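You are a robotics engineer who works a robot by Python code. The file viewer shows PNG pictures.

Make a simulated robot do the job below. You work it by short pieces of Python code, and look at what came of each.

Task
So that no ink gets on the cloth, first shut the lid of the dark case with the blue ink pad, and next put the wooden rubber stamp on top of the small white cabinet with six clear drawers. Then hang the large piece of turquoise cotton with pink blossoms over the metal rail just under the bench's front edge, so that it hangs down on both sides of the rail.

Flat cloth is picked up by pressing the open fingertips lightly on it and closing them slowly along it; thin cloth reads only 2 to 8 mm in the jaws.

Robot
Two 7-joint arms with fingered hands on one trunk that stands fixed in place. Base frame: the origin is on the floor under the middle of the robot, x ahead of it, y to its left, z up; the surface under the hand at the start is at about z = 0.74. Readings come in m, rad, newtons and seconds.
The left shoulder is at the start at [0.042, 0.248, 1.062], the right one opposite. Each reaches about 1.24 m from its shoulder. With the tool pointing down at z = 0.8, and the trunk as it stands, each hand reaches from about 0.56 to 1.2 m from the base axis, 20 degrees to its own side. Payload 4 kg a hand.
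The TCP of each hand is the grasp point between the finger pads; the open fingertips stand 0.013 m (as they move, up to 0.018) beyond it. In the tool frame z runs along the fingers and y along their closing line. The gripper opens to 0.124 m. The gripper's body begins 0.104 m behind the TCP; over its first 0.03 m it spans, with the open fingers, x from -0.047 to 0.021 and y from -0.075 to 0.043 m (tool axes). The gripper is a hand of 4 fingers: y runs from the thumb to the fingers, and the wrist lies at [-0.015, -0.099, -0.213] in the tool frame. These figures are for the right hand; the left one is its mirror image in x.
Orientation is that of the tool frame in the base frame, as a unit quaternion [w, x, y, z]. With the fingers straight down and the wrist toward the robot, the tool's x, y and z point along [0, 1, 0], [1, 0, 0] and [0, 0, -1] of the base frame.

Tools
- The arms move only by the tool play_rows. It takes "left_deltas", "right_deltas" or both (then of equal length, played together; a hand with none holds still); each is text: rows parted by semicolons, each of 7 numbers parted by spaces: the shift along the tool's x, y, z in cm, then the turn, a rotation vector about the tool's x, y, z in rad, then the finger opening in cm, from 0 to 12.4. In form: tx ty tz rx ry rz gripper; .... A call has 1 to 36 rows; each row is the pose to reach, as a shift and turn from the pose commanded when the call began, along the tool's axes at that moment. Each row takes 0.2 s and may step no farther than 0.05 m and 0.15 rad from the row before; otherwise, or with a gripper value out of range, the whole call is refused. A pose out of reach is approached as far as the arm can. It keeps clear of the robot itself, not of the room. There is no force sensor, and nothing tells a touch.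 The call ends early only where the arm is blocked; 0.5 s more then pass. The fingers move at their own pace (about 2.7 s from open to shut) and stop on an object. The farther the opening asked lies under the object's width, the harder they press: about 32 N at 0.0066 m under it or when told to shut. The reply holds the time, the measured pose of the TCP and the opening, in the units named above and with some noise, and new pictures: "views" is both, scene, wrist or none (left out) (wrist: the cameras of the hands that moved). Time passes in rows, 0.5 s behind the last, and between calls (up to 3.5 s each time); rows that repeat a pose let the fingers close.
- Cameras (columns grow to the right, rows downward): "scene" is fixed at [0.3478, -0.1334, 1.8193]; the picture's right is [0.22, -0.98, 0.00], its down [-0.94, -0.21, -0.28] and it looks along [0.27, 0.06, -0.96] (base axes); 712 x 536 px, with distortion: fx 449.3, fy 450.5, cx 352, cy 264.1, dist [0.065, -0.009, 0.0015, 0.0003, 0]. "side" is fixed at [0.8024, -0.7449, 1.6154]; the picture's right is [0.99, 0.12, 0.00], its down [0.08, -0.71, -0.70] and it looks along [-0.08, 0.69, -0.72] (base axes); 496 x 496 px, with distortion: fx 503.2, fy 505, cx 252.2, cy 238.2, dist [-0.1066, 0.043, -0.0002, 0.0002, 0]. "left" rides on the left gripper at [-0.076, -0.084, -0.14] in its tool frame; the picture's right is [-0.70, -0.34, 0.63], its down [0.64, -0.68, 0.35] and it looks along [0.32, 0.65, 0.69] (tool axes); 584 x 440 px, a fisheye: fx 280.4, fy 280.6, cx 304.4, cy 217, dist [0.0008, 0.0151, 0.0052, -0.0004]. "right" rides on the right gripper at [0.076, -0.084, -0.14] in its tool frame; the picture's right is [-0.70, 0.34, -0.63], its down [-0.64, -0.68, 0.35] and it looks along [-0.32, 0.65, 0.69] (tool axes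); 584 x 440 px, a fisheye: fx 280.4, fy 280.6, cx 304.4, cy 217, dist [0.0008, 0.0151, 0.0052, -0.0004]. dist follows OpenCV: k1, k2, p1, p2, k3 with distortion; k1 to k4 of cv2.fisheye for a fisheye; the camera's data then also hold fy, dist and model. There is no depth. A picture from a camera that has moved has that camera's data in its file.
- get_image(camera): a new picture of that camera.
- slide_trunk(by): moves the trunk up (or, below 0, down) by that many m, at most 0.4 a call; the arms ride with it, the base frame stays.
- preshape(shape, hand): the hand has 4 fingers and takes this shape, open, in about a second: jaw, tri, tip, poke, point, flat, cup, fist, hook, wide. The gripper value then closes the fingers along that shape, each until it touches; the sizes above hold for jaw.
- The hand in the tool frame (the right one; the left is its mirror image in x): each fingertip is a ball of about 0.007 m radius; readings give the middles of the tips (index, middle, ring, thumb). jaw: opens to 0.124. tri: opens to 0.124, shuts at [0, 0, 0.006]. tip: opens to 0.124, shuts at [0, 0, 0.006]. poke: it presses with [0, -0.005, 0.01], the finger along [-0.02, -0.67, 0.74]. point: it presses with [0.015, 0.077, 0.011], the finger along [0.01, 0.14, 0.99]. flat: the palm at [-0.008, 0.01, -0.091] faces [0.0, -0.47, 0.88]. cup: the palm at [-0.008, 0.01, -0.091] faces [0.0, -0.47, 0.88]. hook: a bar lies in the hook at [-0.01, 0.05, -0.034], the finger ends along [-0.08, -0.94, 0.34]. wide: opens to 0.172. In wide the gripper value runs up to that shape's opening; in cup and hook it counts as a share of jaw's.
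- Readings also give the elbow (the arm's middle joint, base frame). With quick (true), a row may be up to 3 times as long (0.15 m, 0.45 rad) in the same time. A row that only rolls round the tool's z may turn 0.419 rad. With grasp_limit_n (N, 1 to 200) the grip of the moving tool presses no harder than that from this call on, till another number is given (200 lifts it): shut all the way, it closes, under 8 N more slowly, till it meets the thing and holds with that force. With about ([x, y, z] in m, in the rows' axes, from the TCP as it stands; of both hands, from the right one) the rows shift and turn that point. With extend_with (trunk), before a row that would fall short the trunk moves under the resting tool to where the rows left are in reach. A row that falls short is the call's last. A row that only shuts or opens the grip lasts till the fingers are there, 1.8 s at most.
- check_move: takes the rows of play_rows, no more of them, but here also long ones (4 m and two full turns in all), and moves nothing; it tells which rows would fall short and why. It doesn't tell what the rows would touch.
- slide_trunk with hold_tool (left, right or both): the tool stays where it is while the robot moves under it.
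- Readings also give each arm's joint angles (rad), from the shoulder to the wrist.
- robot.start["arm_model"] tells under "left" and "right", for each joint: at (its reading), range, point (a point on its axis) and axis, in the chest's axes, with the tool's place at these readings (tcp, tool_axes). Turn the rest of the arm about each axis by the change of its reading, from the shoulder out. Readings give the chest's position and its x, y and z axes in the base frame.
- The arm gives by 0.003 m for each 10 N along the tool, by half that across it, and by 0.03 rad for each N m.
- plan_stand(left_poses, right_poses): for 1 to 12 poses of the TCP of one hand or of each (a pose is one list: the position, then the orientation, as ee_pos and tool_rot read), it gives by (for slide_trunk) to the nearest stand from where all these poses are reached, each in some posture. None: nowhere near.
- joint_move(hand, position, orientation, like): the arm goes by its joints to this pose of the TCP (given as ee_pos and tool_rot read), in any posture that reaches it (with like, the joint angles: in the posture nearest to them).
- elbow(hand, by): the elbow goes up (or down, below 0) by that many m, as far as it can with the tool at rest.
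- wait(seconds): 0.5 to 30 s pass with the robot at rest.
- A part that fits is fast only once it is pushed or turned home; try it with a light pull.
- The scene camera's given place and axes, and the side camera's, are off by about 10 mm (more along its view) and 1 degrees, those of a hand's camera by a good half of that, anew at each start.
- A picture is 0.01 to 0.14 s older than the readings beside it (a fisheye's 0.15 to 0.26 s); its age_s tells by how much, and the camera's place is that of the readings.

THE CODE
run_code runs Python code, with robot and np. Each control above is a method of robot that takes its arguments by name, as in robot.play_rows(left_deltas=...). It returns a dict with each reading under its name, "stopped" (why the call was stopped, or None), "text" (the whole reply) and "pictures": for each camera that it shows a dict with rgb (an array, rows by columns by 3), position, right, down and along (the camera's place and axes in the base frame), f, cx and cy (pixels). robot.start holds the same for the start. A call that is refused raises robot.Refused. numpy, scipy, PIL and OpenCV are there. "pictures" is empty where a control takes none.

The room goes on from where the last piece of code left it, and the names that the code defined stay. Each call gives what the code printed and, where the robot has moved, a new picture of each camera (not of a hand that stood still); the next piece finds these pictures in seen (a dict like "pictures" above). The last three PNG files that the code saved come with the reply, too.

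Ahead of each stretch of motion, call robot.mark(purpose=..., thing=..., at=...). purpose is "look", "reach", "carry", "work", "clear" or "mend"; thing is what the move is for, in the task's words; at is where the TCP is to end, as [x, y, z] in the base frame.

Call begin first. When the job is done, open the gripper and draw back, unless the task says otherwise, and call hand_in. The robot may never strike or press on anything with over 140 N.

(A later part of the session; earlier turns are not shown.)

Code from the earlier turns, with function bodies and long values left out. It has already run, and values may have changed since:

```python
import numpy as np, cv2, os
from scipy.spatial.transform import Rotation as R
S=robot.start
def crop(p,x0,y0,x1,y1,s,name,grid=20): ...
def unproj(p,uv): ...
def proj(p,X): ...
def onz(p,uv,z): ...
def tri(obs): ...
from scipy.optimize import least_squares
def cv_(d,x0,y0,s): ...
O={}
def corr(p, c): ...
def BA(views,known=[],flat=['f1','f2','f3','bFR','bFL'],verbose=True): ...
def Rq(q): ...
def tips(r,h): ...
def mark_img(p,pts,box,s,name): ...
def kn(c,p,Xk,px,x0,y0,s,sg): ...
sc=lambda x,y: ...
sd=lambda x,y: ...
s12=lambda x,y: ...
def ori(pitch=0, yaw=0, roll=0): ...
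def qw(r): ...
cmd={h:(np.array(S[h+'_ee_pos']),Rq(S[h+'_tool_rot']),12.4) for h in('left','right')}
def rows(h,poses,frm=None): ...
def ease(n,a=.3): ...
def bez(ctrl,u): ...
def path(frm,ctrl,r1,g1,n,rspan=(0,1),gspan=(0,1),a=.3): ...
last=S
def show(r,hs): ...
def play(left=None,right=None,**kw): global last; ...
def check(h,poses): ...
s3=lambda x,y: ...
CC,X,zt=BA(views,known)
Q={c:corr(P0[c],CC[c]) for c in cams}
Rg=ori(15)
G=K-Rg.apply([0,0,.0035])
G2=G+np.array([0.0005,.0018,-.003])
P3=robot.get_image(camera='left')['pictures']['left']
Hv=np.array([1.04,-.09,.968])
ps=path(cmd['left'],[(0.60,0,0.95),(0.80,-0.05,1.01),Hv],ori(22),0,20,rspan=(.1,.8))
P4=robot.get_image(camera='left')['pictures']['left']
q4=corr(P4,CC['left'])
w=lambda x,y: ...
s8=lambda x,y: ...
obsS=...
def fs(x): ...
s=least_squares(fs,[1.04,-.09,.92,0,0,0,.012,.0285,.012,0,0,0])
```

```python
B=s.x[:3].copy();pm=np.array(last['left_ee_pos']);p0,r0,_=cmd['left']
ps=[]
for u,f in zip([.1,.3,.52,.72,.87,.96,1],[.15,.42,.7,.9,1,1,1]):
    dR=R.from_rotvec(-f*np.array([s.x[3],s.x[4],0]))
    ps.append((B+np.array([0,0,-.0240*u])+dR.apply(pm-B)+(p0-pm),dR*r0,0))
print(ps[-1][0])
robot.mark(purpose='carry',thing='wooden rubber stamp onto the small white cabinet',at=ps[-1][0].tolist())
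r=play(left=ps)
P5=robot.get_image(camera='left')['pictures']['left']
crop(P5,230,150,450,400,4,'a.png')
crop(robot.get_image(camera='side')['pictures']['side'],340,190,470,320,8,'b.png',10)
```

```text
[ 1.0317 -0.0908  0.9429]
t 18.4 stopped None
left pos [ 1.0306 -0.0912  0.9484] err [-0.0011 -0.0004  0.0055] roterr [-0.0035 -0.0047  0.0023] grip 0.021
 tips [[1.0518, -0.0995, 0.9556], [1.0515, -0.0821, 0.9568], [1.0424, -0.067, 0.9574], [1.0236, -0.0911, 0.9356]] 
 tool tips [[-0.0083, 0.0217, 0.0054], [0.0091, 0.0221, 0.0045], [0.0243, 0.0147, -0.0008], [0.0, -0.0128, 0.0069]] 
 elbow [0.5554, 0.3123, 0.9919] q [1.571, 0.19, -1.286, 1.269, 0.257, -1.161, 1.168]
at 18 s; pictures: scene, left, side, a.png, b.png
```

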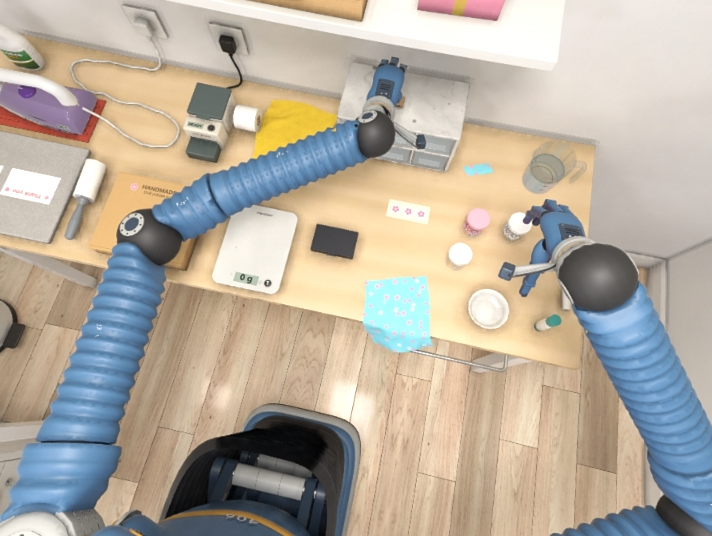

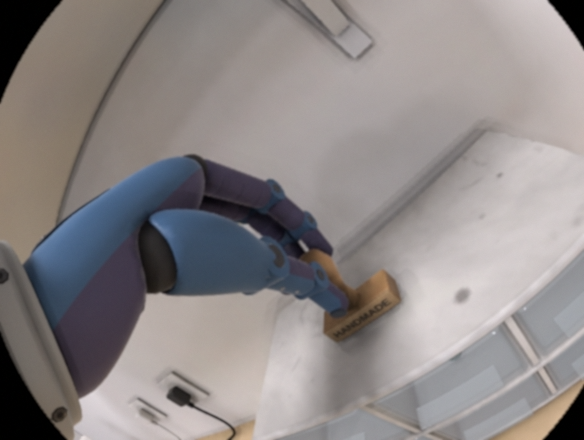

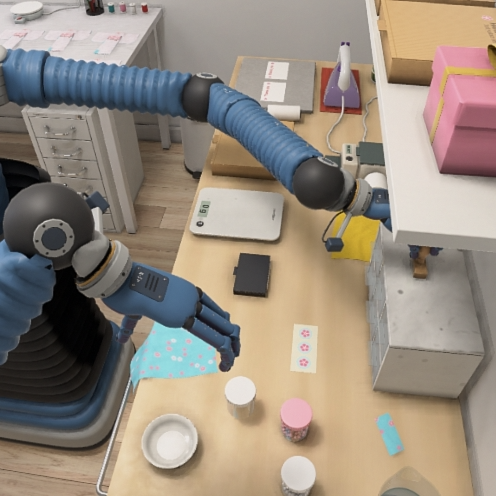

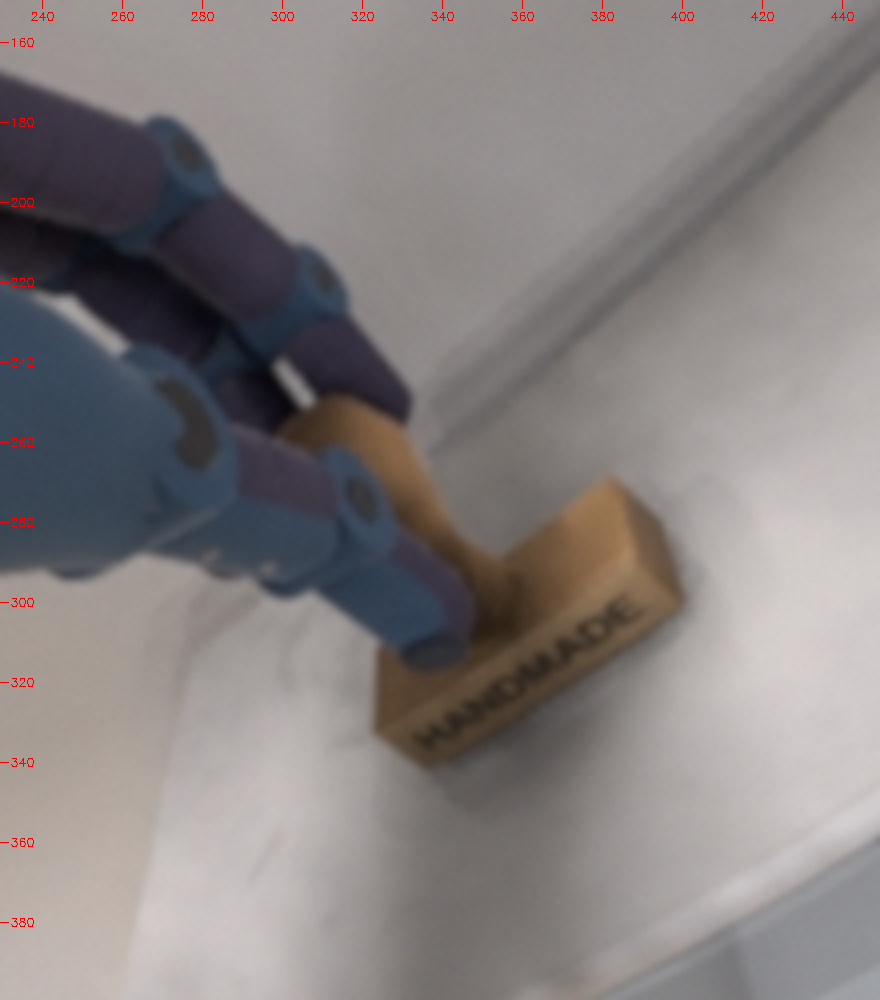

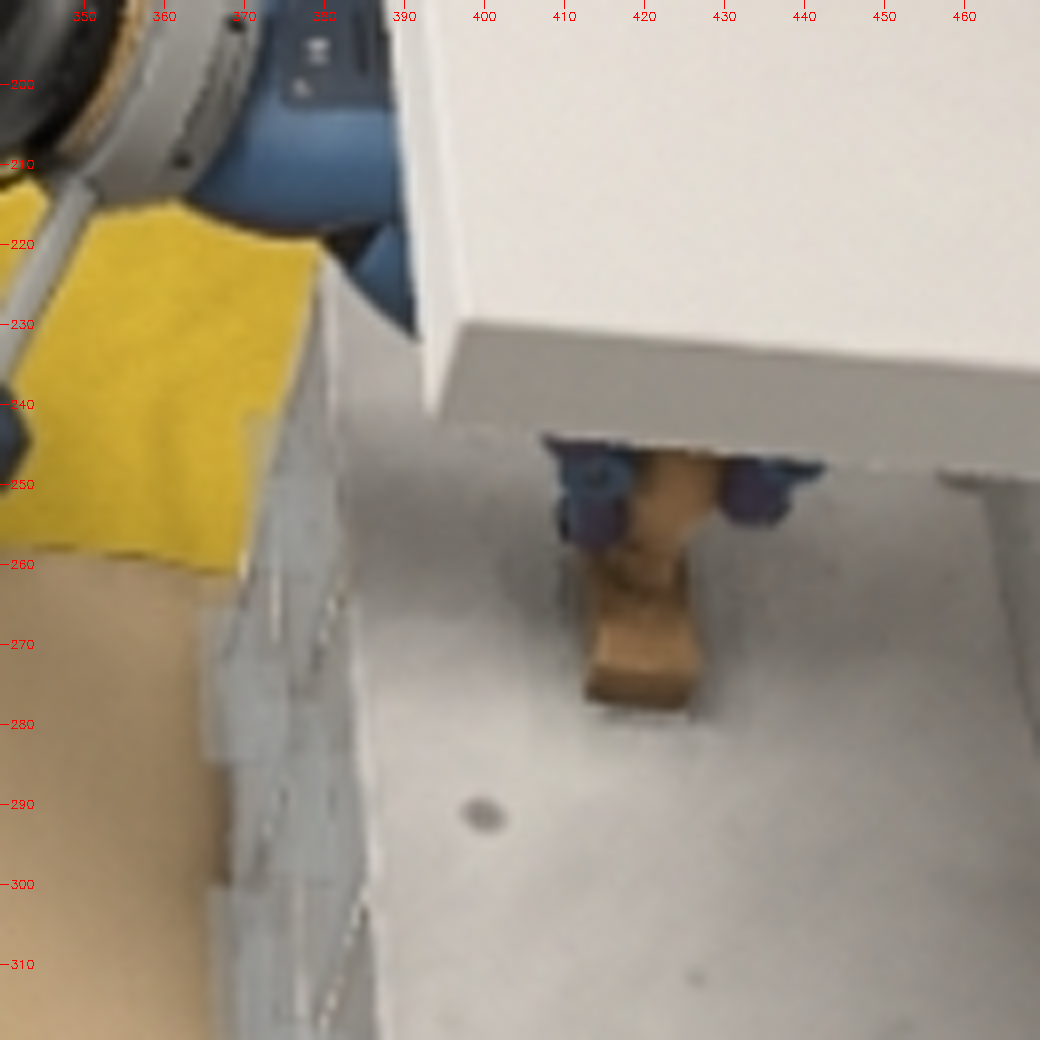

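```python
p0,r0,_=cmd['left']
ps=[(p0+[0,0,.002],r0,3.0),(p0+[0,0,.004],r0,4.0),(p0+[0,0,.005],r0,5.0),(p0+[0,0,.007],r0,6.0),(p0+[0,0,.010],r0,6.5)]
a=ps[-1][0]
ps2=path(ps[-1],[a+[-.035,0,.085],(0.90,0.0,1.05),(0.76,0.16,1.02)],ori(20),9,17,rspan=(.35,1),gspan=(.3,.7))
print(np.array([p[0] for p in ps2]))
robot.mark(purpose='clear',thing='wooden rubber stamp',at=[0.76,0.16,1.02])
r=play(left=ps+ps2)
crop(robot.get_image(camera='side')['pictures']['side'],340,190,470,320,8,'b.png',10)
crop(robot.get_image(camera='scene')['pictures']['scene'],320,40,470,190,7,'c.png',10)
```

```text
[[ 1.0299 -0.0907  0.9572]
 [ 1.025  -0.0898  0.967 ]
 [ 1.016  -0.0867  0.9811]
 [ 1.0013 -0.0787  0.9974]
 [ 0.9806 -0.0643  1.0126]
 [ 0.9564 -0.0444  1.0237]
 [ 0.9322 -0.0226  1.0302]
 [ 0.9083  0.0004  1.0336]
 [ 0.8848  0.0239  1.0348]
 [ 0.8617  0.0479  1.0344]
 [ 0.839   0.0721  1.0327]
 [ 0.8166  0.0965  1.0301]
 [ 0.7969  0.1184  1.0271]
 [ 0.7814  0.1357  1.0243]
 [ 0.7702  0.1484  1.0221]
 [ 0.7631  0.1565  1.0207]
 [ 0.76    0.16    1.02  ]]
t 23.7 stopped None
left pos [0.7611 0.1581 1.0185] err [ 0.0011 -0.0019 -0.0015] roterr [-0.0011 -0.0019 -0.0016] grip 0.0886
 tips [[0.8115, 0.1497, 1.0315], [0.8105, 0.1673, 1.032], [0.8107, 0.1833, 1.0368], [0.713, 0.1588, 0.9944]] 
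 tool tips [[-0.0083, 0.0518, 0.0051], [0.0093, 0.051, 0.0043], [0.0253, 0.0528, -0.0002], [0.0006, -0.0535, 0.0061]] 
 elbow [0.4323, 0.5917, 1.0136] q [1.557, 0.787, -1.093, 2.089, 0.705, -1.543, 1.11]
at 24 s; pictures: scene, left, side, b.png, c.png
```

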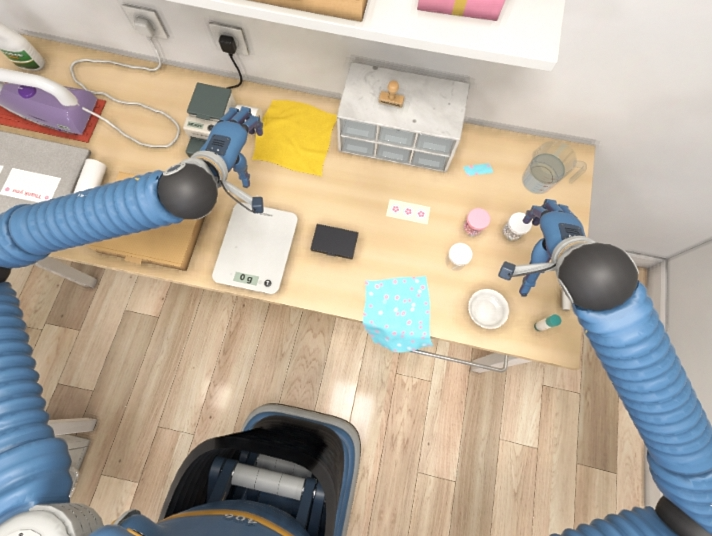

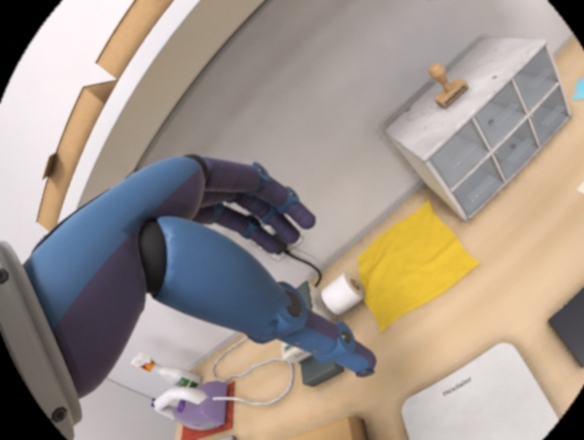

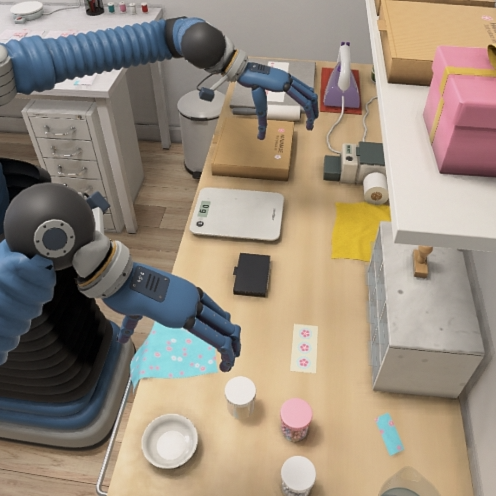

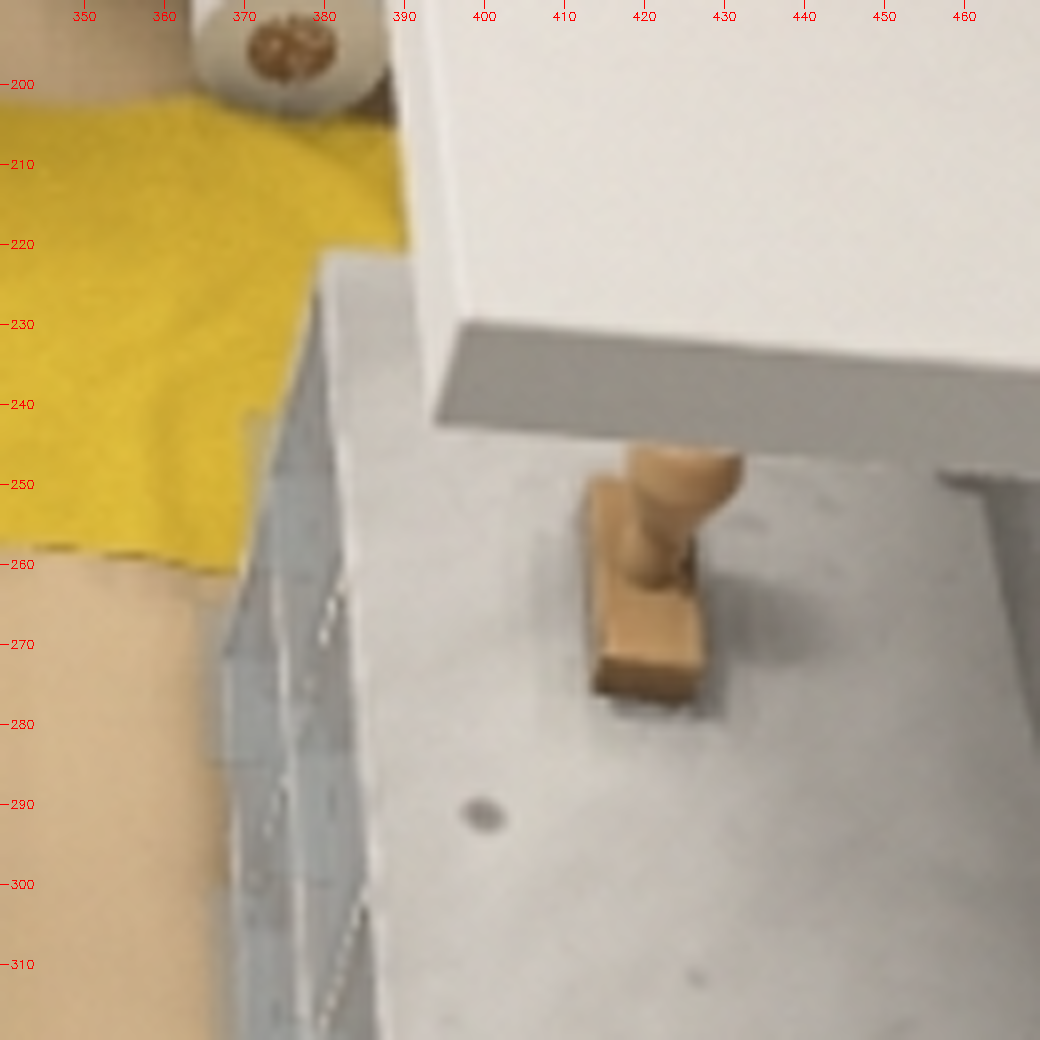

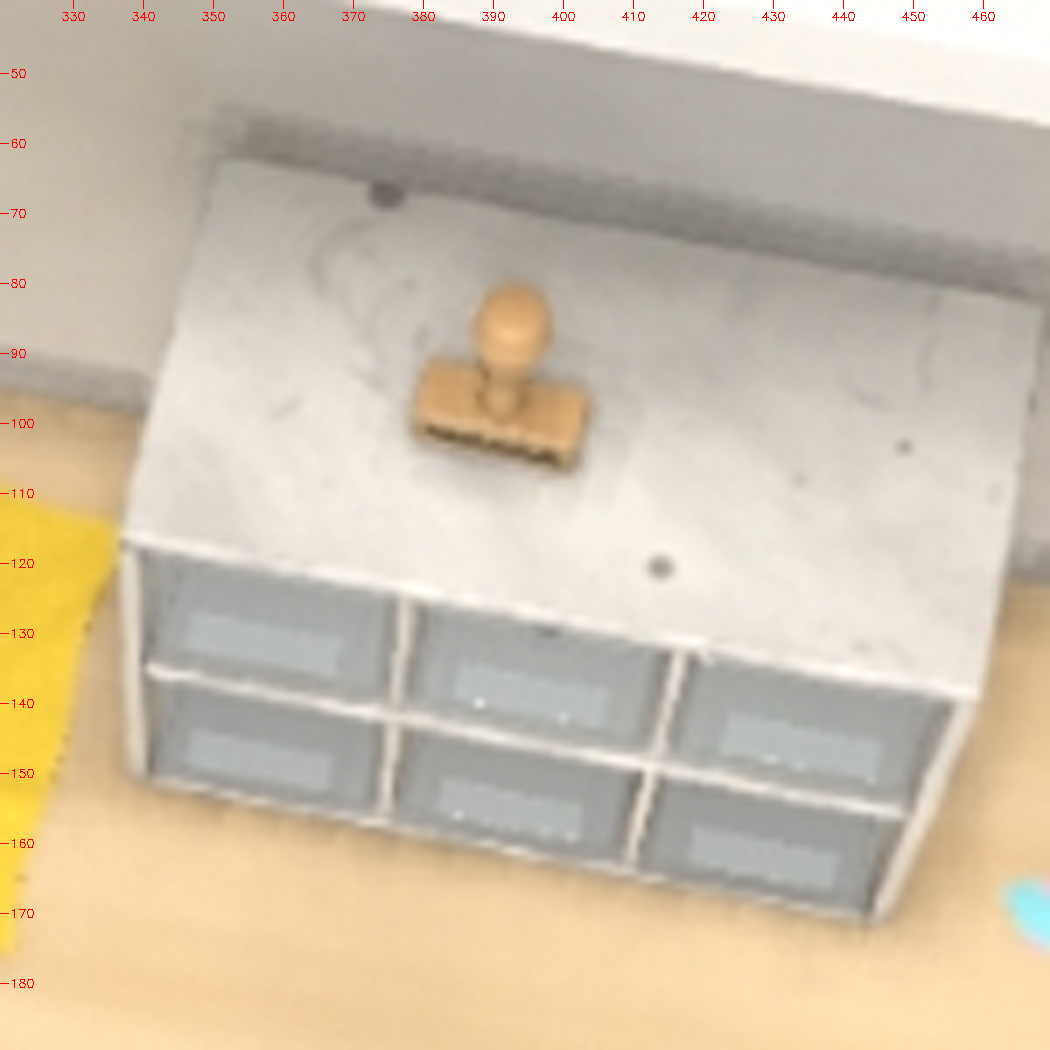

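```python
print(last['chest position'],last['trunk travel left (down, up)'],last['right_ee_pos'],last['right_tool_rot'],last['right_joint angles'],last['right_elbow'])
print('far edge',onz(Q['scene'],[(365,280),(380,279),(395,277),(410,276),(425.5,275)],.741))
def ps_(p,r): return list(map(float,p))+qw(r)
for pit in(-15,0,15,30):
  for yaw in (0,):
    L=[((0.625,-.195,.755),ori(0,14)),((0.52,-.345,.89),ori(0)),((0.515,-.345,.76),ori(pit/2)),((0.44,-.345,.70),ori(pit,yaw)),((0.42,-.345,.69),ori(pit,yaw))]
    print(pit,yaw,robot.plan_stand(right_poses=[ps_(*a) for a in L])['text'])
    check('right',[(p,r,3) for p,r in L])
```

```text
[0.0069, -0.0013, 1.0666] [-0.225, 0.253] [0.6589, -0.4024, 1.0557] [-0.001, 0.707, 0.707, 0.001] [1.417, 1.148, -0.728, 2.059, -1.904, 1.672, -2.403] [0.2741, -0.7101, 1.0138]
far edge [[ 0.6321 -0.117   0.741 ]
 [ 0.6428 -0.1532  0.741 ]
 [ 0.6561 -0.1889  0.741 ]
 [ 0.6669 -0.2251  0.741 ]
 [ 0.6779 -0.2625  0.741 ]]
-15 0 by: 0.0
right hand would fall short: row 5 (row 5: joint 4 at its end (1 is at the shoulder); short by 0.005 m and 0.0 rad; the last pose is in reach with the trunk moved by 0.05 m; with extend_with the robot looks for a place from which the rows are in reach)
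right fingertips at the last pose, as now bent (base frame): [[0.483, -0.336, 0.669], [0.483, -0.353, 0.669], [0.486, -0.37, 0.674], [0.351, -0.344, 0.709]]
0 0 by: 0.1
right hand would fall short: row 4, 5 (row 4: joint 4 at its end (1 is at the shoulder); short by 0.061 m and 0.0 rad; the last pose is in reach with the trunk moved by 0.1 m; with extend_with the robot looks for a place from which the rows are in reach)
right fingertips at the last pose, as now bent (base frame): [[0.487, -0.336, 0.687], [0.487, -0.353, 0.687], [0.488, -0.37, 0.692], [0.349, -0.344, 0.691]]
15 0 by: 0.1
right hand would fall short: row 3, 4, 5 (row 3: joint 4 at its end (1 is at the shoulder); short by 0.042 m and 0.052 rad; the last pose is in reach with the trunk moved by 0.1 m; with extend_with the robot looks for a place from which the rows are in reach)
right fingertips at the last pose, as now bent (base frame): [[0.486, -0.336, 0.705], [0.486, -0.353, 0.705], [0.486, -0.37, 0.71], [0.352, -0.344, 0.673]]
30 0 by: 0.1
right hand would fall short: row 3, 4, 5 (row 3: joint 4 at its end (1 is at the shoulder); short by 0.097 m and 0.192 rad; the last pose is in reach with the trunk moved by 0.1 m; with extend_with the robot looks for a place from which the rows are in reach)
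right fingertips at the last pose, as now bent (base frame): [[0.48, -0.336, 0.722], [0.48, -0.353, 0.722], [0.479, -0.37, 0.727], [0.359, -0.344, 0.656]]
at 24 s; pictures: scene, side
```

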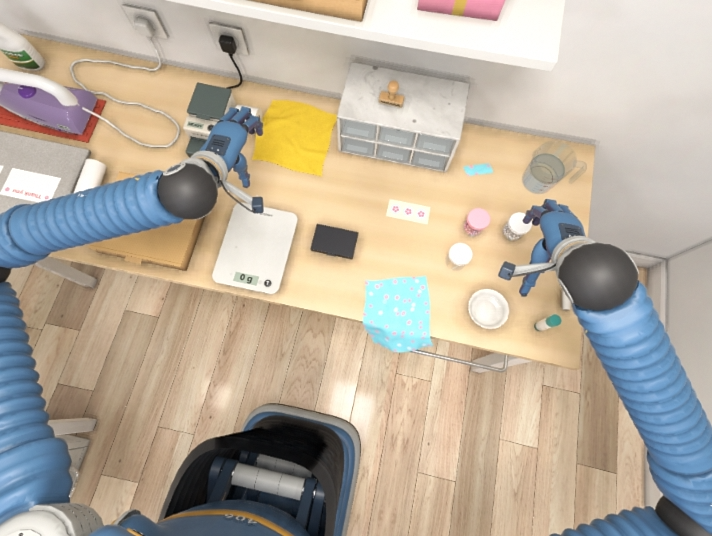

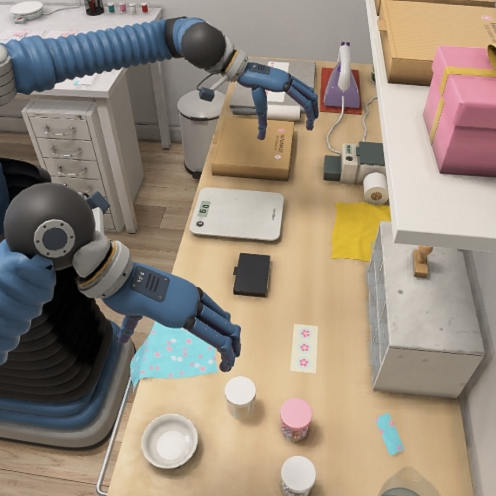

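```python
print('wall',onz(Q['scene'],[(645,268),(645,400),(650,500)],0))
robot.mark(purpose='reach',thing='large turquoise cloth (trunk up so that the rail is in reach)',at=last['right_ee_pos'])
r=robot.slide_trunk(by=0.17,hold_tool='both');last=r;print(r['text'])
for h in('left','right'): print(h,np.array(r[h+'_ee_pos'])-cmd[h][0])
for pit in(0,15,30,45):
    L=[((0.625,-.195,.755),ori(0,14)),((0.52,-.345,.89),ori(0)),((0.515,-.345,.76),ori(pit/2)),((0.44,-.345,.70),ori(pit)),((0.42,-.345,.66),ori(pit)),((0.40,-.345,.80),ori(pit))]
    print(pit);check('right',[(p,r_,3) for p,r_ in L])
```

```text
wall [[ 1.1365 -1.2222 -0.    ]
 [ 0.6046 -1.2348  0.    ]
 [ 0.265  -1.2544  0.    ]]
time_s: 27.0
left_ee_pos: [0.7614, 0.1562, 1.0175]
left_tool_rot: [0.122, 0.697, 0.696, 0.122]
left_grip_width: 0.0886
left_shape: jaw
left_fingertips: [[-0.0083, 0.0518, 0.0051], [0.0093, 0.051, 0.0043], [0.0253, 0.0528, -0.0002], [0.0006, -0.0535, 0.0061]]
left_joint angles: [1.253, 0.812, -1.269, 2.047, 0.464, -1.335, 1.227]
left_elbow: [0.379, 0.6001, 1.1212]
right_ee_pos: [0.6586, -0.4005, 1.0545]
right_tool_rot: [-0.001, 0.707, 0.707, 0.001]
right_grip_width: 0.1238
right_shape: jaw
right_fingertips: [[0.0081, 0.069, 0.0051], [-0.0092, 0.0689, 0.0047], [-0.0254, 0.0706, 0.0], [0.0006, -0.0695, 0.0009]]
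right_joint angles: [1.065, 1.215, -0.883, 2.089, -2.091, 1.363, -2.346]
right_elbow: [0.2065, -0.7235, 1.155]
trunk travel left (down, up): [-0.395, 0.083]
chest position: [-0.0205, -0.0021, 1.2367]
chest axes: [[0.9998, 0.0, -0.022], [0.0, 1.0, 0.0014], [0.022, -0.0014, 0.9998]]
left [ 0.0014 -0.0038 -0.0025]
right [-0.0003  0.0016 -0.0013]
0
right hand would fall short: row 5, 6 (row 5: joint 5 at its end (1 is at the shoulder); short by 0.035 m and 0.0 rad; the last pose is in reach with the trunk moved by 0.05 m; with extend_with the robot looks for a place from which the rows are in reach)
right fingertips at the last pose, as now bent (base frame): [[0.467, -0.336, 0.797], [0.467, -0.353, 0.797], [0.468, -0.37, 0.802], [0.329, -0.344, 0.801]]
15
right hand would fall short: row 4, 5, 6 (row 4: joint 5 at its end (1 is at the shoulder); short by 0.089 m and 0.122 rad; the last pose is in reach with the trunk moved by 0.05 m; with extend_with the robot looks for a place from which the rows are in reach)
right fingertips at the last pose, as now bent (base frame): [[0.466, -0.336, 0.815], [0.466, -0.353, 0.815], [0.466, -0.37, 0.82], [0.332, -0.344, 0.783]]
30
right hand would fall short: row 3, 4, 5, 6 (row 3: joint 5 at its end (1 is at the shoulder); short by 0.028 m and 0.052 rad; the last pose is in reach with the trunk moved by 0.05 m; with extend_with the robot looks for a place from which the rows are in reach)
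right fingertips at the last pose, as now bent (base frame): [[0.46, -0.336, 0.832], [0.46, -0.353, 0.832], [0.459, -0.37, 0.837], [0.339, -0.344, 0.766]]
45
right hand would fall short: row 3, 4, 5, 6 (row 3: joint 5, 7 at its end (1 is at the shoulder); short by 0.041 m and 0.14 rad; another posture of the arm reaches the last pose; with extend_with the robot looks for a place from which the rows are in reach)
right fingertips at the last pose, as now bent (base frame): [[0.45, -0.336, 0.847], [0.45, -0.353, 0.847], [0.448, -0.37, 0.851], [0.35, -0.344, 0.752]]
at 27 s; pictures: scene, side
```

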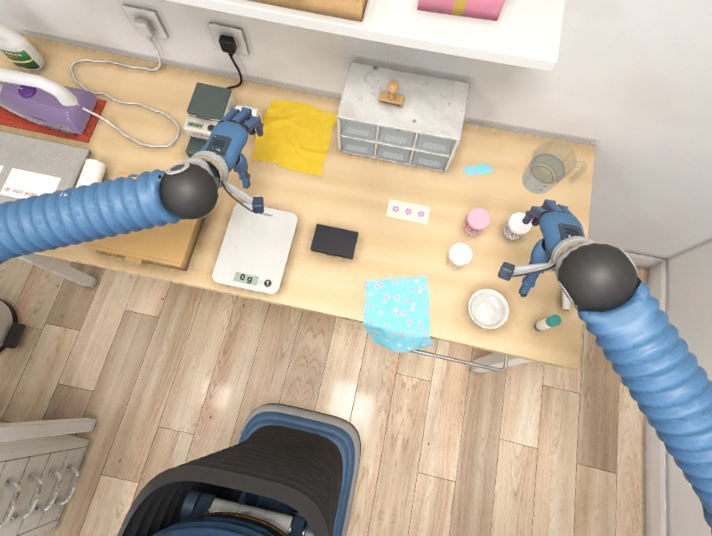

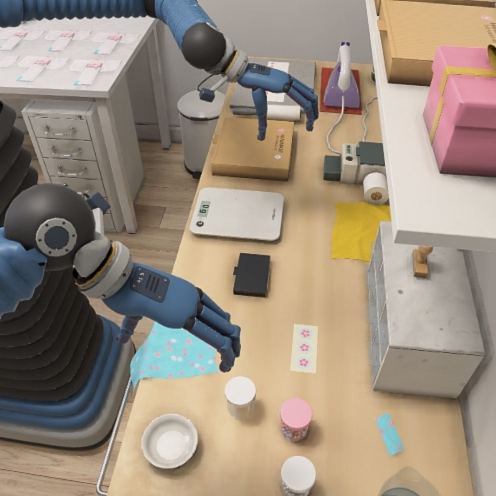

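```python
AM=S['arm_model']
def fk(h,q,rd=None):
    rd=rd or last;m=AM[h];Rr=np.eye(3);t=np.zeros(3);J=[]
    for i in range(7):
        pt=np.array(m['point'][i]);J.append(Rr@pt+t)
        Ri=R.from_rotvec(np.array(m['axis'][i])/np.linalg.norm(m['axis'][i])*(q[i]-m['at'][i])).as_matrix()
        t=t+Rr@(pt-Ri@pt);Rr=Rr@Ri
    C=np.array(rd['chest axes']).T;c=np.array(rd['chest position'])
    return c+C@(Rr@np.array(m['tcp'])+t),R.from_matrix(C@Rr@np.array(m['tool_axes']).T),[c+C@j for j in J]
print(fk('right',last['right_joint angles'])[0],fk('left',last['left_joint angles'])[0])
def ik(h,p,r,q0,ez=None,wq=.02):
    rg=np.array(AM[h]['range'])
    def f(q):
        a,b,J=fk(h,q);e=list((a-p)*10)+list((b*r.inv()).as_rotvec()*3)+list((q-q0)*wq)
        if ez is not None:e.append((J[3][2]-ez)*2)
        return e
    s=least_squares(f,np.clip(q0,rg[:,0]+.011,rg[:,1]-.011),bounds=(rg[:,0]+.01,rg[:,1]-.01));a,b,J=fk(h,s.x)
    return s.x,np.linalg.norm(a-p),J[3]
for h in('right','left'):
  for pit in(0,20):
    q=np.array(last[h+'_joint angles']);print(h,pit)
    L=[((0.625,-.195,.755),ori(0,14)),((0.52,-.345,.89),ori(0)),((0.515,-.345,.76),ori(pit/2)),((0.44,-.345,.70),ori(pit)),((0.42,-.345,.66),ori(pit)),((0.40,-.345,.80),ori(pit))]
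    for p,r_ in L:
        q,e,el=ik(h,np.array(p),r_,q);print('  ',q.round(2),round(e,4),el.round(2))
    if h=='left':check(h,[(p,r_,3) for p,r_ in L])
```

```text
[ 0.6534 -0.4008  1.0589] [0.7573 0.1574 1.022 ]
right 0
   [ 0.75  0.89 -1.13  2.04 -2.61  1.14 -2.24] 0.0 [ 0.26 -0.63  0.98]
   [ 0.76  1.32 -1.02  2.38 -2.45  1.2  -2.02] 0.0 [ 0.13 -0.75  1.14]
   [ 0.6   1.26 -1.11  2.26 -2.71  1.07 -1.94] 0.0 [ 0.13 -0.73  1.09]
   [-0.26  0.9  -0.25  2.31 -2.85  1.15 -2.37] 0.0002 [-0.04 -0.65  0.91]
   [-0.39  0.43  0.05  2.27 -2.85  1.19 -2.9 ] 0.0025 [-0.14 -0.47  0.79]
   [-0.32  0.5   0.12  2.5  -2.76  1.49 -2.81] 0.0033 [-0.1 -0.5  0.8]
right 20
   [ 0.75  0.89 -1.13  2.04 -2.61  1.14 -2.24] 0.0 [ 0.26 -0.63  0.98]
   [ 0.76  1.32 -1.02  2.38 -2.45  1.2  -2.02] 0.0 [ 0.13 -0.75  1.14]
   [-0.2   0.57 -0.02  2.3  -2.85  1.2  -2.74] 0.0015 [-0.04 -0.53  0.8 ]
   [-0.5   0.34  0.14  2.31 -2.85  0.81 -2.99] 0.0067 [-0.2  -0.43  0.8 ]
   [-0.56  0.35  0.13  2.26 -2.85  0.7  -2.99] 0.0081 [-0.22 -0.43  0.81]
   [-0.53  0.33  0.21  2.5  -2.85  0.97 -2.98] 0.0169 [-0.21 -0.42  0.8 ]
left 0
   [ 0.99  0.11 -1.45  1.65  0.34 -1.72  1.64] 0.0 [0.45 0.27 0.95]
   [ 1.1  -0.14 -1.43  1.69  0.43 -1.87  1.55] 0.0 [0.47 0.14 1.  ]
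   [ 0.99 -0.12 -1.55  1.59  0.33 -1.71  1.6 ] 0.0 [0.44 0.15 0.95]
   [ 0.9  -0.12 -1.65  1.63  0.25 -1.73  1.69] 0.0 [0.41 0.15 0.91]
   [ 0.85 -0.13 -1.7   1.6   0.21 -1.7   1.72] 0.0 [0.39 0.15 0.89]
   [ 0.94 -0.16 -1.58  1.79  0.3  -1.93  1.69] 0.0 [0.42 0.13 0.93]
every row is in reach
left fingertips at the last pose, as now bent (base frame): [[0.453, -0.356, 0.793], [0.452, -0.339, 0.794], [0.454, -0.323, 0.798], [0.347, -0.348, 0.792]]
left 20
   [ 0.99  0.11 -1.45  1.65  0.34 -1.72  1.64] 0.0 [0.45 0.27 0.95]
   [ 1.1  -0.14 -1.43  1.69  0.43 -1.87  1.55] 0.0 [0.47 0.14 1.  ]
   [ 1.01 -0.12 -1.64  1.63  0.18 -1.73  1.68] 0.0 [0.44 0.15 0.96]
   [ 0.93 -0.16 -1.84  1.65 -0.04 -1.82  1.82] 0.0 [0.41 0.13 0.92]
   [ 0.89 -0.17 -1.88  1.6  -0.07 -1.8   1.86] 0.0 [0.39 0.12 0.9 ]
   [ 0.84 -0.17 -1.67  1.81 -0.17 -2.    1.6 ] 0.0 [0.38 0.12 0.89]
every row is in reach
left fingertips at the last pose, as now bent (base frame): [[0.452, -0.356, 0.811], [0.451, -0.339, 0.812], [0.451, -0.323, 0.817], [0.353, -0.348, 0.774]]
at 27 s; pictures: scene, side
```

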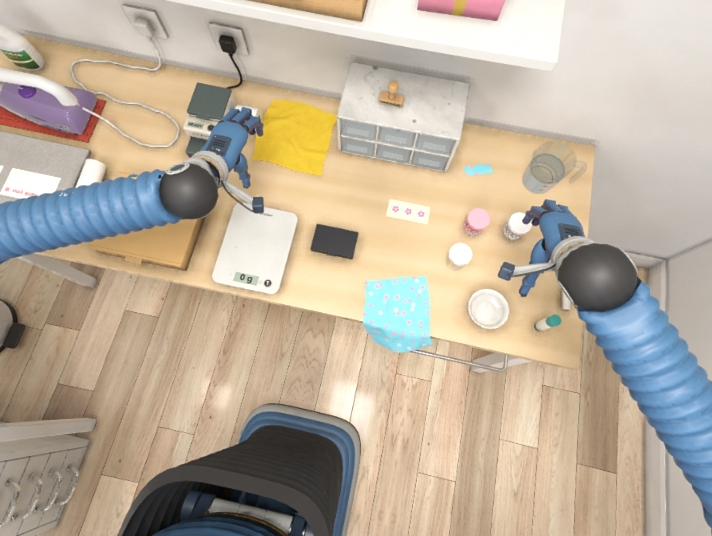

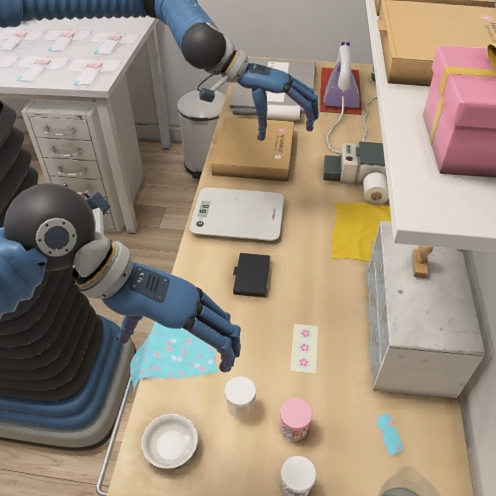

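```python
uu=np.array([np.cos(np.radians(14)),np.sin(np.radians(14)),0]);Rc=ori(0,14)
E=np.array([.656,-.189,.741]);Gc=E-uu*(.012+.031);Gc[2]=.778
print(Gc)
ps=path(cmd['left'],[(0.66,-0.10,0.97),(Gc[0],Gc[1],.88),Gc],Rc,4.8,18,rspan=(0,.8),gspan=(.1,.6))
check('left',ps)
robot.mark(purpose='reach',thing='large piece of turquoise cotton with pink blossoms',at=Gc.tolist())
r=play(left=ps)
P6=robot.get_image(camera='left')['pictures']['left']
mark_img(corr(P6,CC['left']),np.r_[[X[n] for n in('cL','cR','b1','b2','b3','b4','f1','f2','f3','wA')],tips(last,'left')],(150,0,584,440),2,'a.png')
crop(P6,230,110,584,440,3,'b.png')
```

```text
[ 0.6143 -0.1994  0.778 ]
every row is in reach
left fingertips at the last pose, as now bent (base frame): [[0.668, -0.197, 0.771], [0.663, -0.181, 0.772], [0.661, -0.165, 0.776], [0.563, -0.215, 0.77]]
t 30.9 stopped None
left pos [ 0.6142 -0.2032  0.776 ] err [-0.0001 -0.0038 -0.002 ] roterr [-0.0012 -0.0016  0.0023] grip 0.0494
 tips [[0.646, -0.2038, 0.7719], [0.6425, -0.1874, 0.7708], [0.639, -0.171, 0.7757], [0.5826, -0.2109, 0.769]] 
 tool tips [[-0.0083, 0.0307, 0.0042], [0.0084, 0.0313, 0.0052], [0.0252, 0.0319, 0.0003], [0.0003, -0.0325, 0.007]] 
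 elbow [0.4584, 0.2676, 0.9651] q [1.035, 0.112, -1.466, 1.696, 0.379, -1.766, 1.679]
at 31 s; pictures: scene, left, side, a.png, b.png
```

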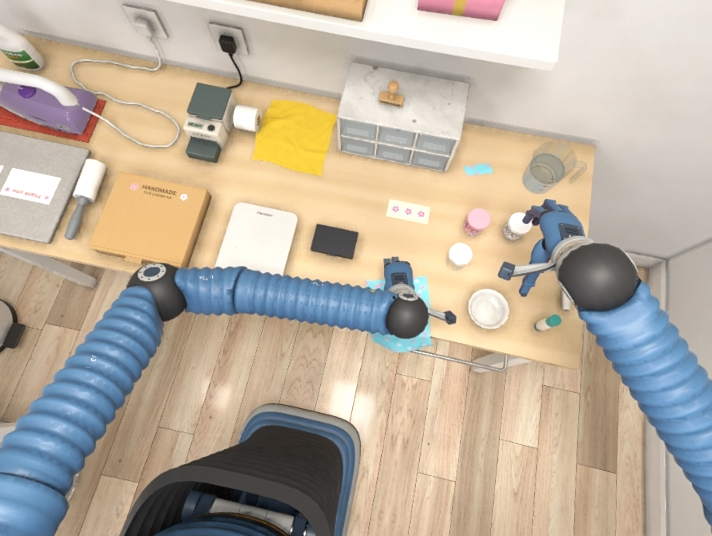

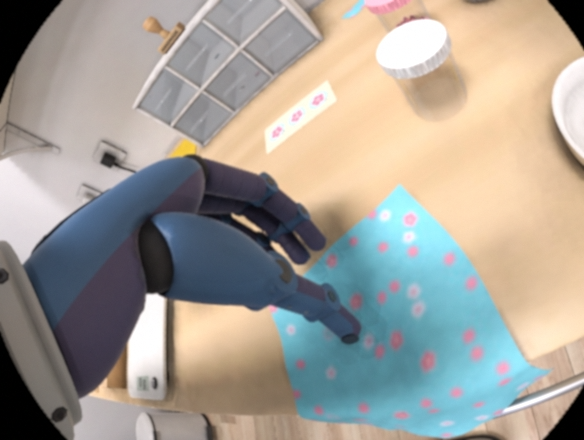

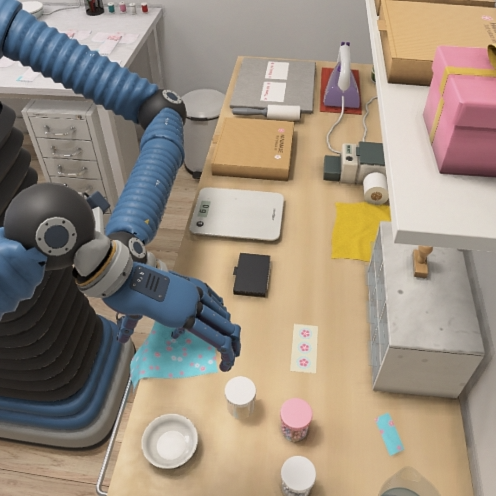

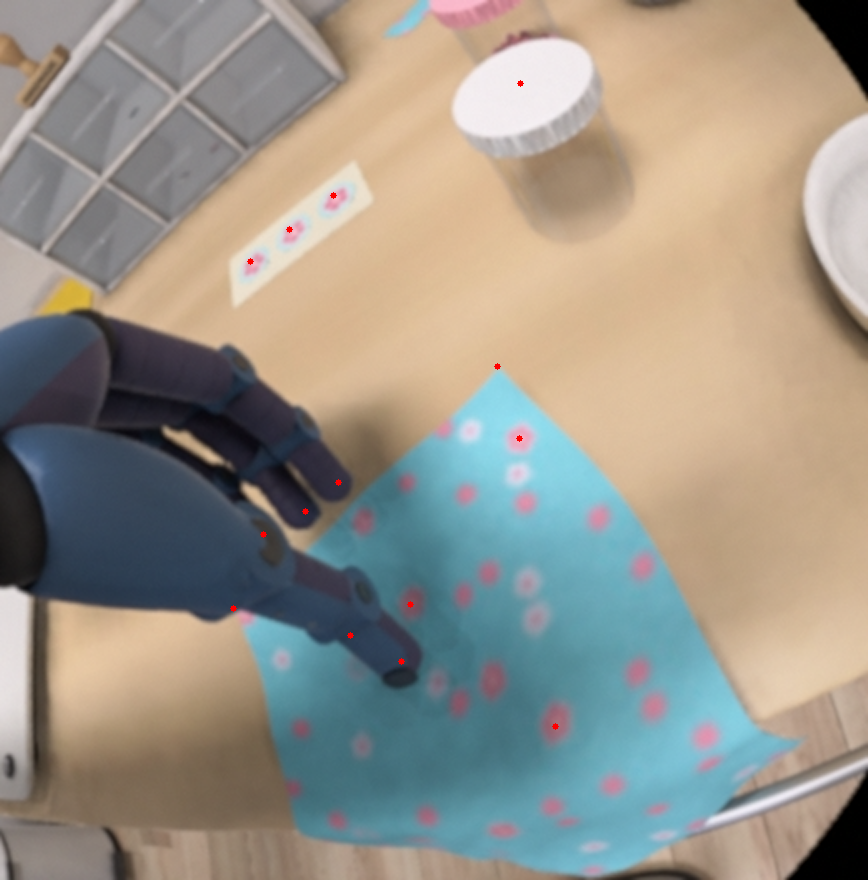

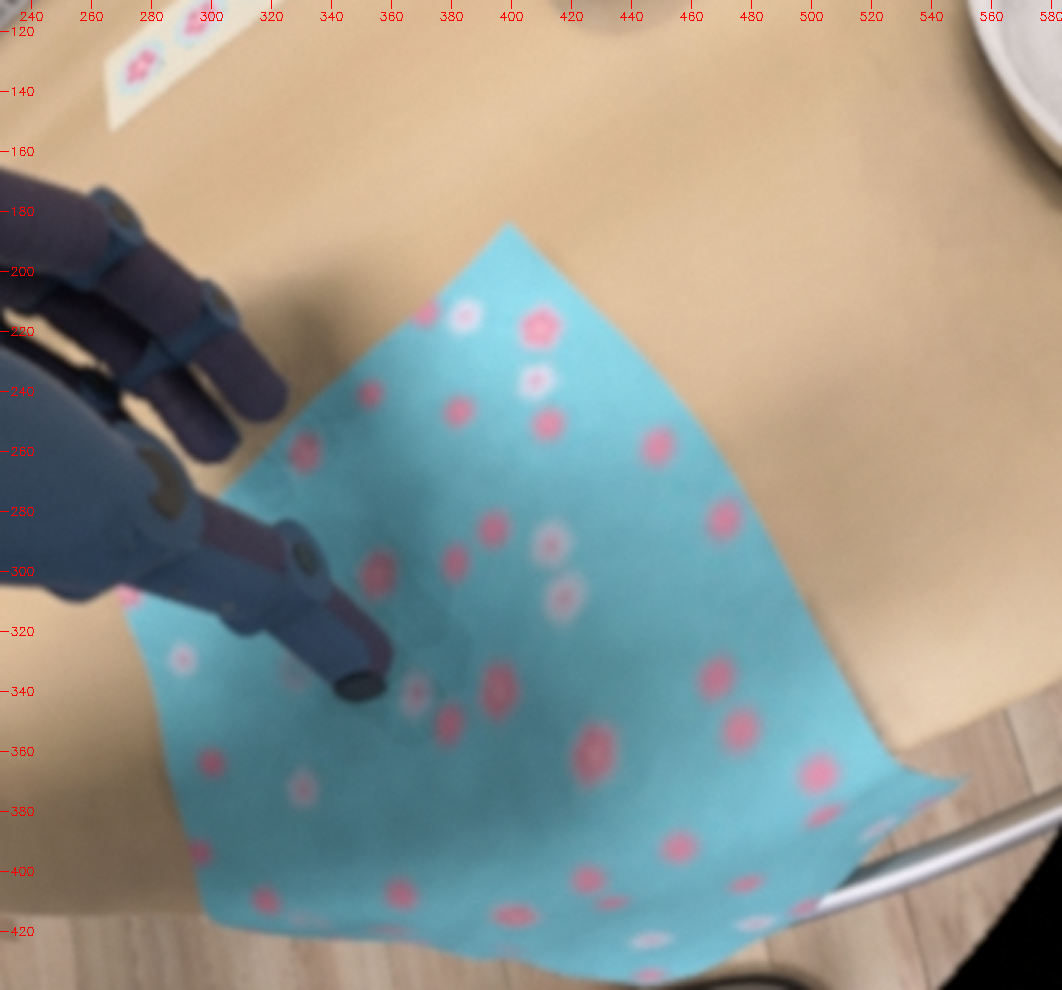

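```python
q6=corr(P6,CC['left']);w6=lambda x,y:(230+x/3-.5,110+y/3-.5)
for n,px in dict(b1=(594,754),b2=(540,328),b3=(378,574),cR=(510,221)).items():
    print(n,tri([(q6,w6(*px))]+[(Q[c],O[c][n]) for c in('scene','side','right') if n in O[c]]),tri([(q6,w6(*px)),(Q['scene'],O['scene'][n])])[0])
for z in(.68,.685,.69):print('rail',z,onz(q6,[w6(830,897),w6(1055,808)],z),onz(Q['scene'],[(280+530/4-.5,180+682/4-.5)],z),onz(Q['side'],[(80+200/4-.5,200+720/4-.5)],z))
print('edge',onz(q6,[w6(905,755),w6(1055,686),w6(100,913)],.74))
print('far edge',onz(q6,[w6(225,492),w6(290,425),w6(400,328)],.741))
```

```text
b1 (array([ 0.5523, -0.2423,  0.7409]), [array([-0.1,  1.2]), array([ 0., -0.]), array([0.1, 0. ]), array([ 0.2, -0.1])]) [ 0.5528 -0.2422  0.7393]
b2 (array([ 0.6467, -0.2599,  0.7392]), [array([-0.3, -0.1]), array([-0.,  0.]), array([-0. ,  0.1]), array([0., 0.])]) [ 0.647  -0.26    0.7384]
b3 (array([ 0.6073, -0.2024,  0.7378]), [array([-0.3,  0.6]), array([0. , 0.1]), array([ 0.3, -0.2])]) [ 0.6078 -0.2024  0.737 ]
cR (array([ 0.6772, -0.2634,  0.7385]), [array([-0.3,  0.3]), array([0.1, 0.1]), array([ 0.1, -0.1]), array([0.1, 0. ])]) [ 0.678  -0.2634  0.7373]
rail 0.68 [[ 0.4958 -0.2756  0.68  ]
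 [ 0.4967 -0.3339  0.68  ]] [[ 0.4965 -0.2689  0.68  ]] [[ 0.4933 -0.2739  0.68  ]]
rail 0.685 [[ 0.4971 -0.2759  0.685 ]
 [ 0.498  -0.333   0.685 ]] [[ 0.4958 -0.2684  0.685 ]] [[ 0.495  -0.2764  0.685 ]]
rail 0.69 [[ 0.4984 -0.2763  0.69  ]
 [ 0.4993 -0.3321  0.69  ]] [[ 0.4951 -0.2678  0.69  ]] [[ 0.4966 -0.2788  0.69  ]]
edge [[ 0.5322 -0.3     0.74  ]
 [ 0.5323 -0.3301  0.74  ]
 [ 0.5334 -0.0938  0.74  ]]
far edge [[ 0.6438 -0.1648  0.741 ]
 [ 0.6536 -0.1895  0.741 ]
 [ 0.6639 -0.2273  0.741 ]]
at 31 s; pictures: none, as the robot has not moved
```

```python
G3=np.array([Gc[0]-.001,Gc[1]+.002,.7520])
robot.mark(purpose='reach',thing='large piece of turquoise cotton with pink blossoms',at=G3.tolist())
r=play(left=path(cmd['left'],[G3],Rc,4.8,5))
crop(robot.get_image(camera='left')['pictures']['left'],230,150,480,400,4,'b.png')
```

```text
t 32.4 stopped None
left pos [ 0.6144 -0.2007  0.7548] err [ 0.0011 -0.0033  0.0028] roterr [-0.0035  0.0053  0.0023] grip 0.0493
 tips [[0.6462, -0.2013, 0.7504], [0.6427, -0.1849, 0.7494], [0.6392, -0.1685, 0.7543], [0.5828, -0.2084, 0.748]] 
 tool tips [[-0.0083, 0.0307, 0.0042], [0.0084, 0.0313, 0.0052], [0.0252, 0.0319, 0.0003], [0.0003, -0.0325, 0.007]] 
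 elbow [0.4516, 0.2723, 0.9639] q [1.018, 0.115, -1.484, 1.672, 0.365, -1.73, 1.688]
at 32 s; pictures: scene, left, side, b.png
```

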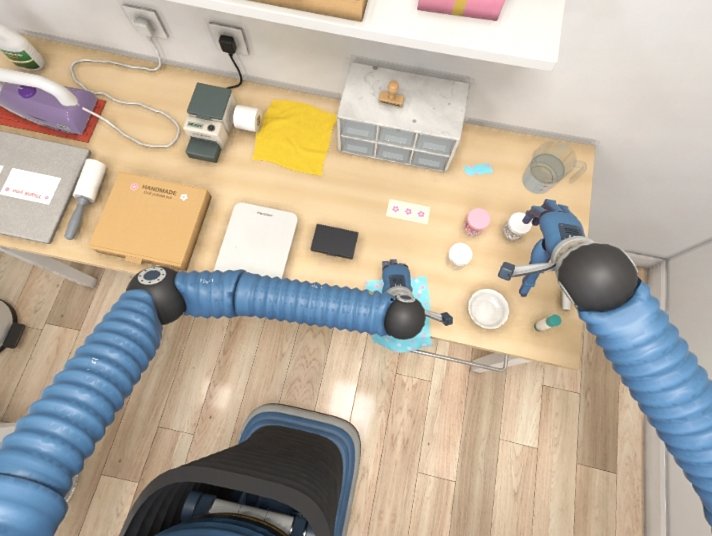

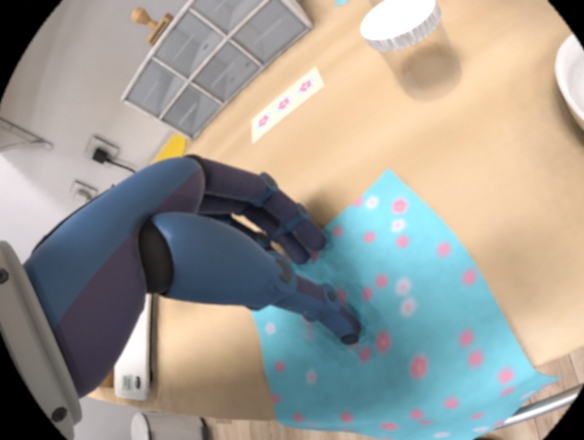

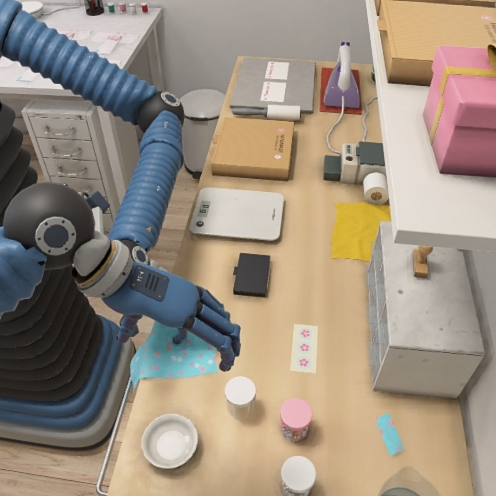

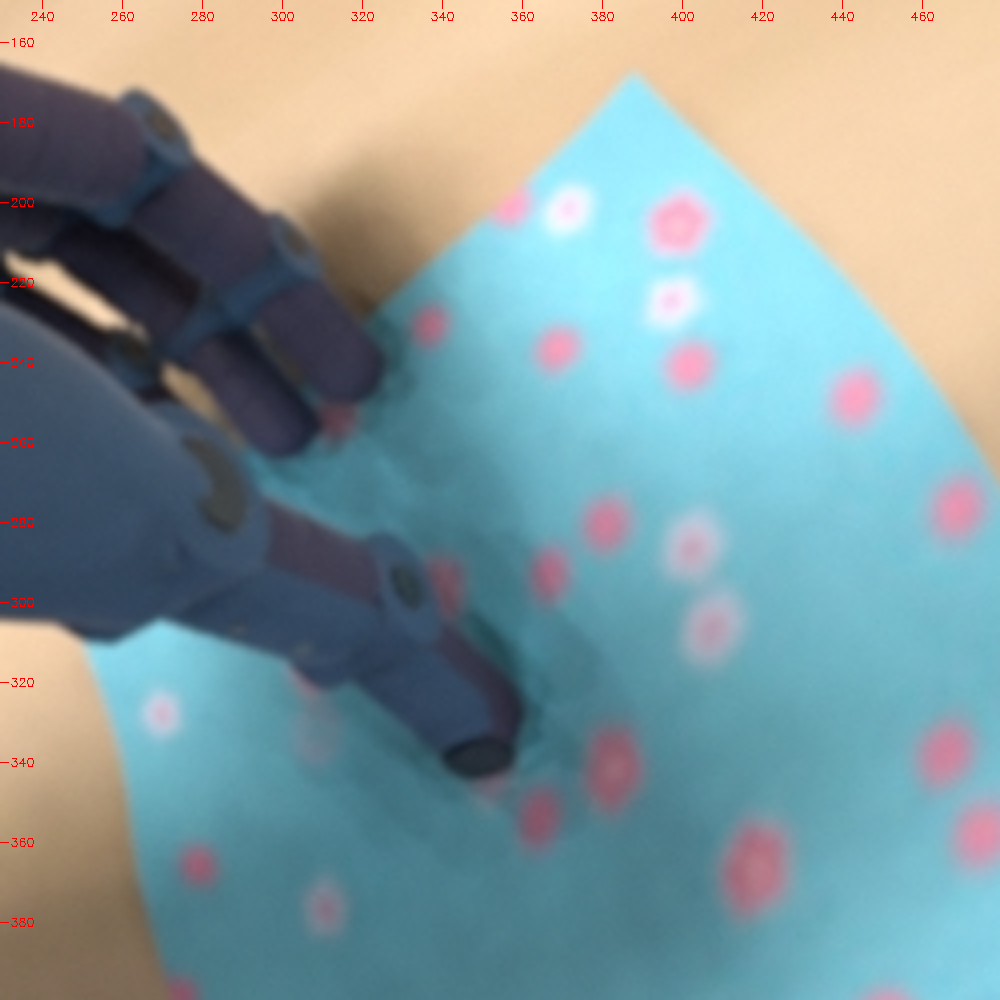

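```python
G4=G3+[0,0,-.002];Rc2=ori(-2,14)
robot.mark(purpose='reach',thing='pinch the large turquoise cloth at its far edge',at=G4.tolist())
ps=[(G4,Rc2,4.8)]+[(G4,Rc2,g_) for g_ in(4.4,4.0,3.6,3.2,2.8,2.4,2.0,1.6,1.2,.8,.4,0)]
r=play(left=ps,grasp_limit_n=200)
crop(robot.get_image(camera='left')['pictures']['left'],230,150,480,400,4,'b.png')
crop(robot.get_image(camera='right')['pictures']['right'],0,140,180,380,5,'c.png')
```

```text
t 38.2 stopped None
left pos [ 0.6147 -0.2005  0.7537] err [ 0.0014 -0.0031  0.0037] roterr [-0.0012 -0.0008  0.0039] grip 0.0
 tips [[0.6207, -0.207, 0.7495], [0.6222, -0.1902, 0.7488], [0.6092, -0.1759, 0.7538], [0.6103, -0.1977, 0.7478]] 
 tool tips [[-0.0078, 0.0044, 0.0041], [0.0081, 0.01, 0.0045], [0.0252, 0.0007, -0.0002], [0.0038, -0.0034, 0.006]] 
 elbow [0.4493, 0.2694, 0.9569] q [1.012, 0.117, -1.47, 1.665, 0.389, -1.724, 1.677]
at 39 s; pictures: scene, left, side, b.png, c.png
```

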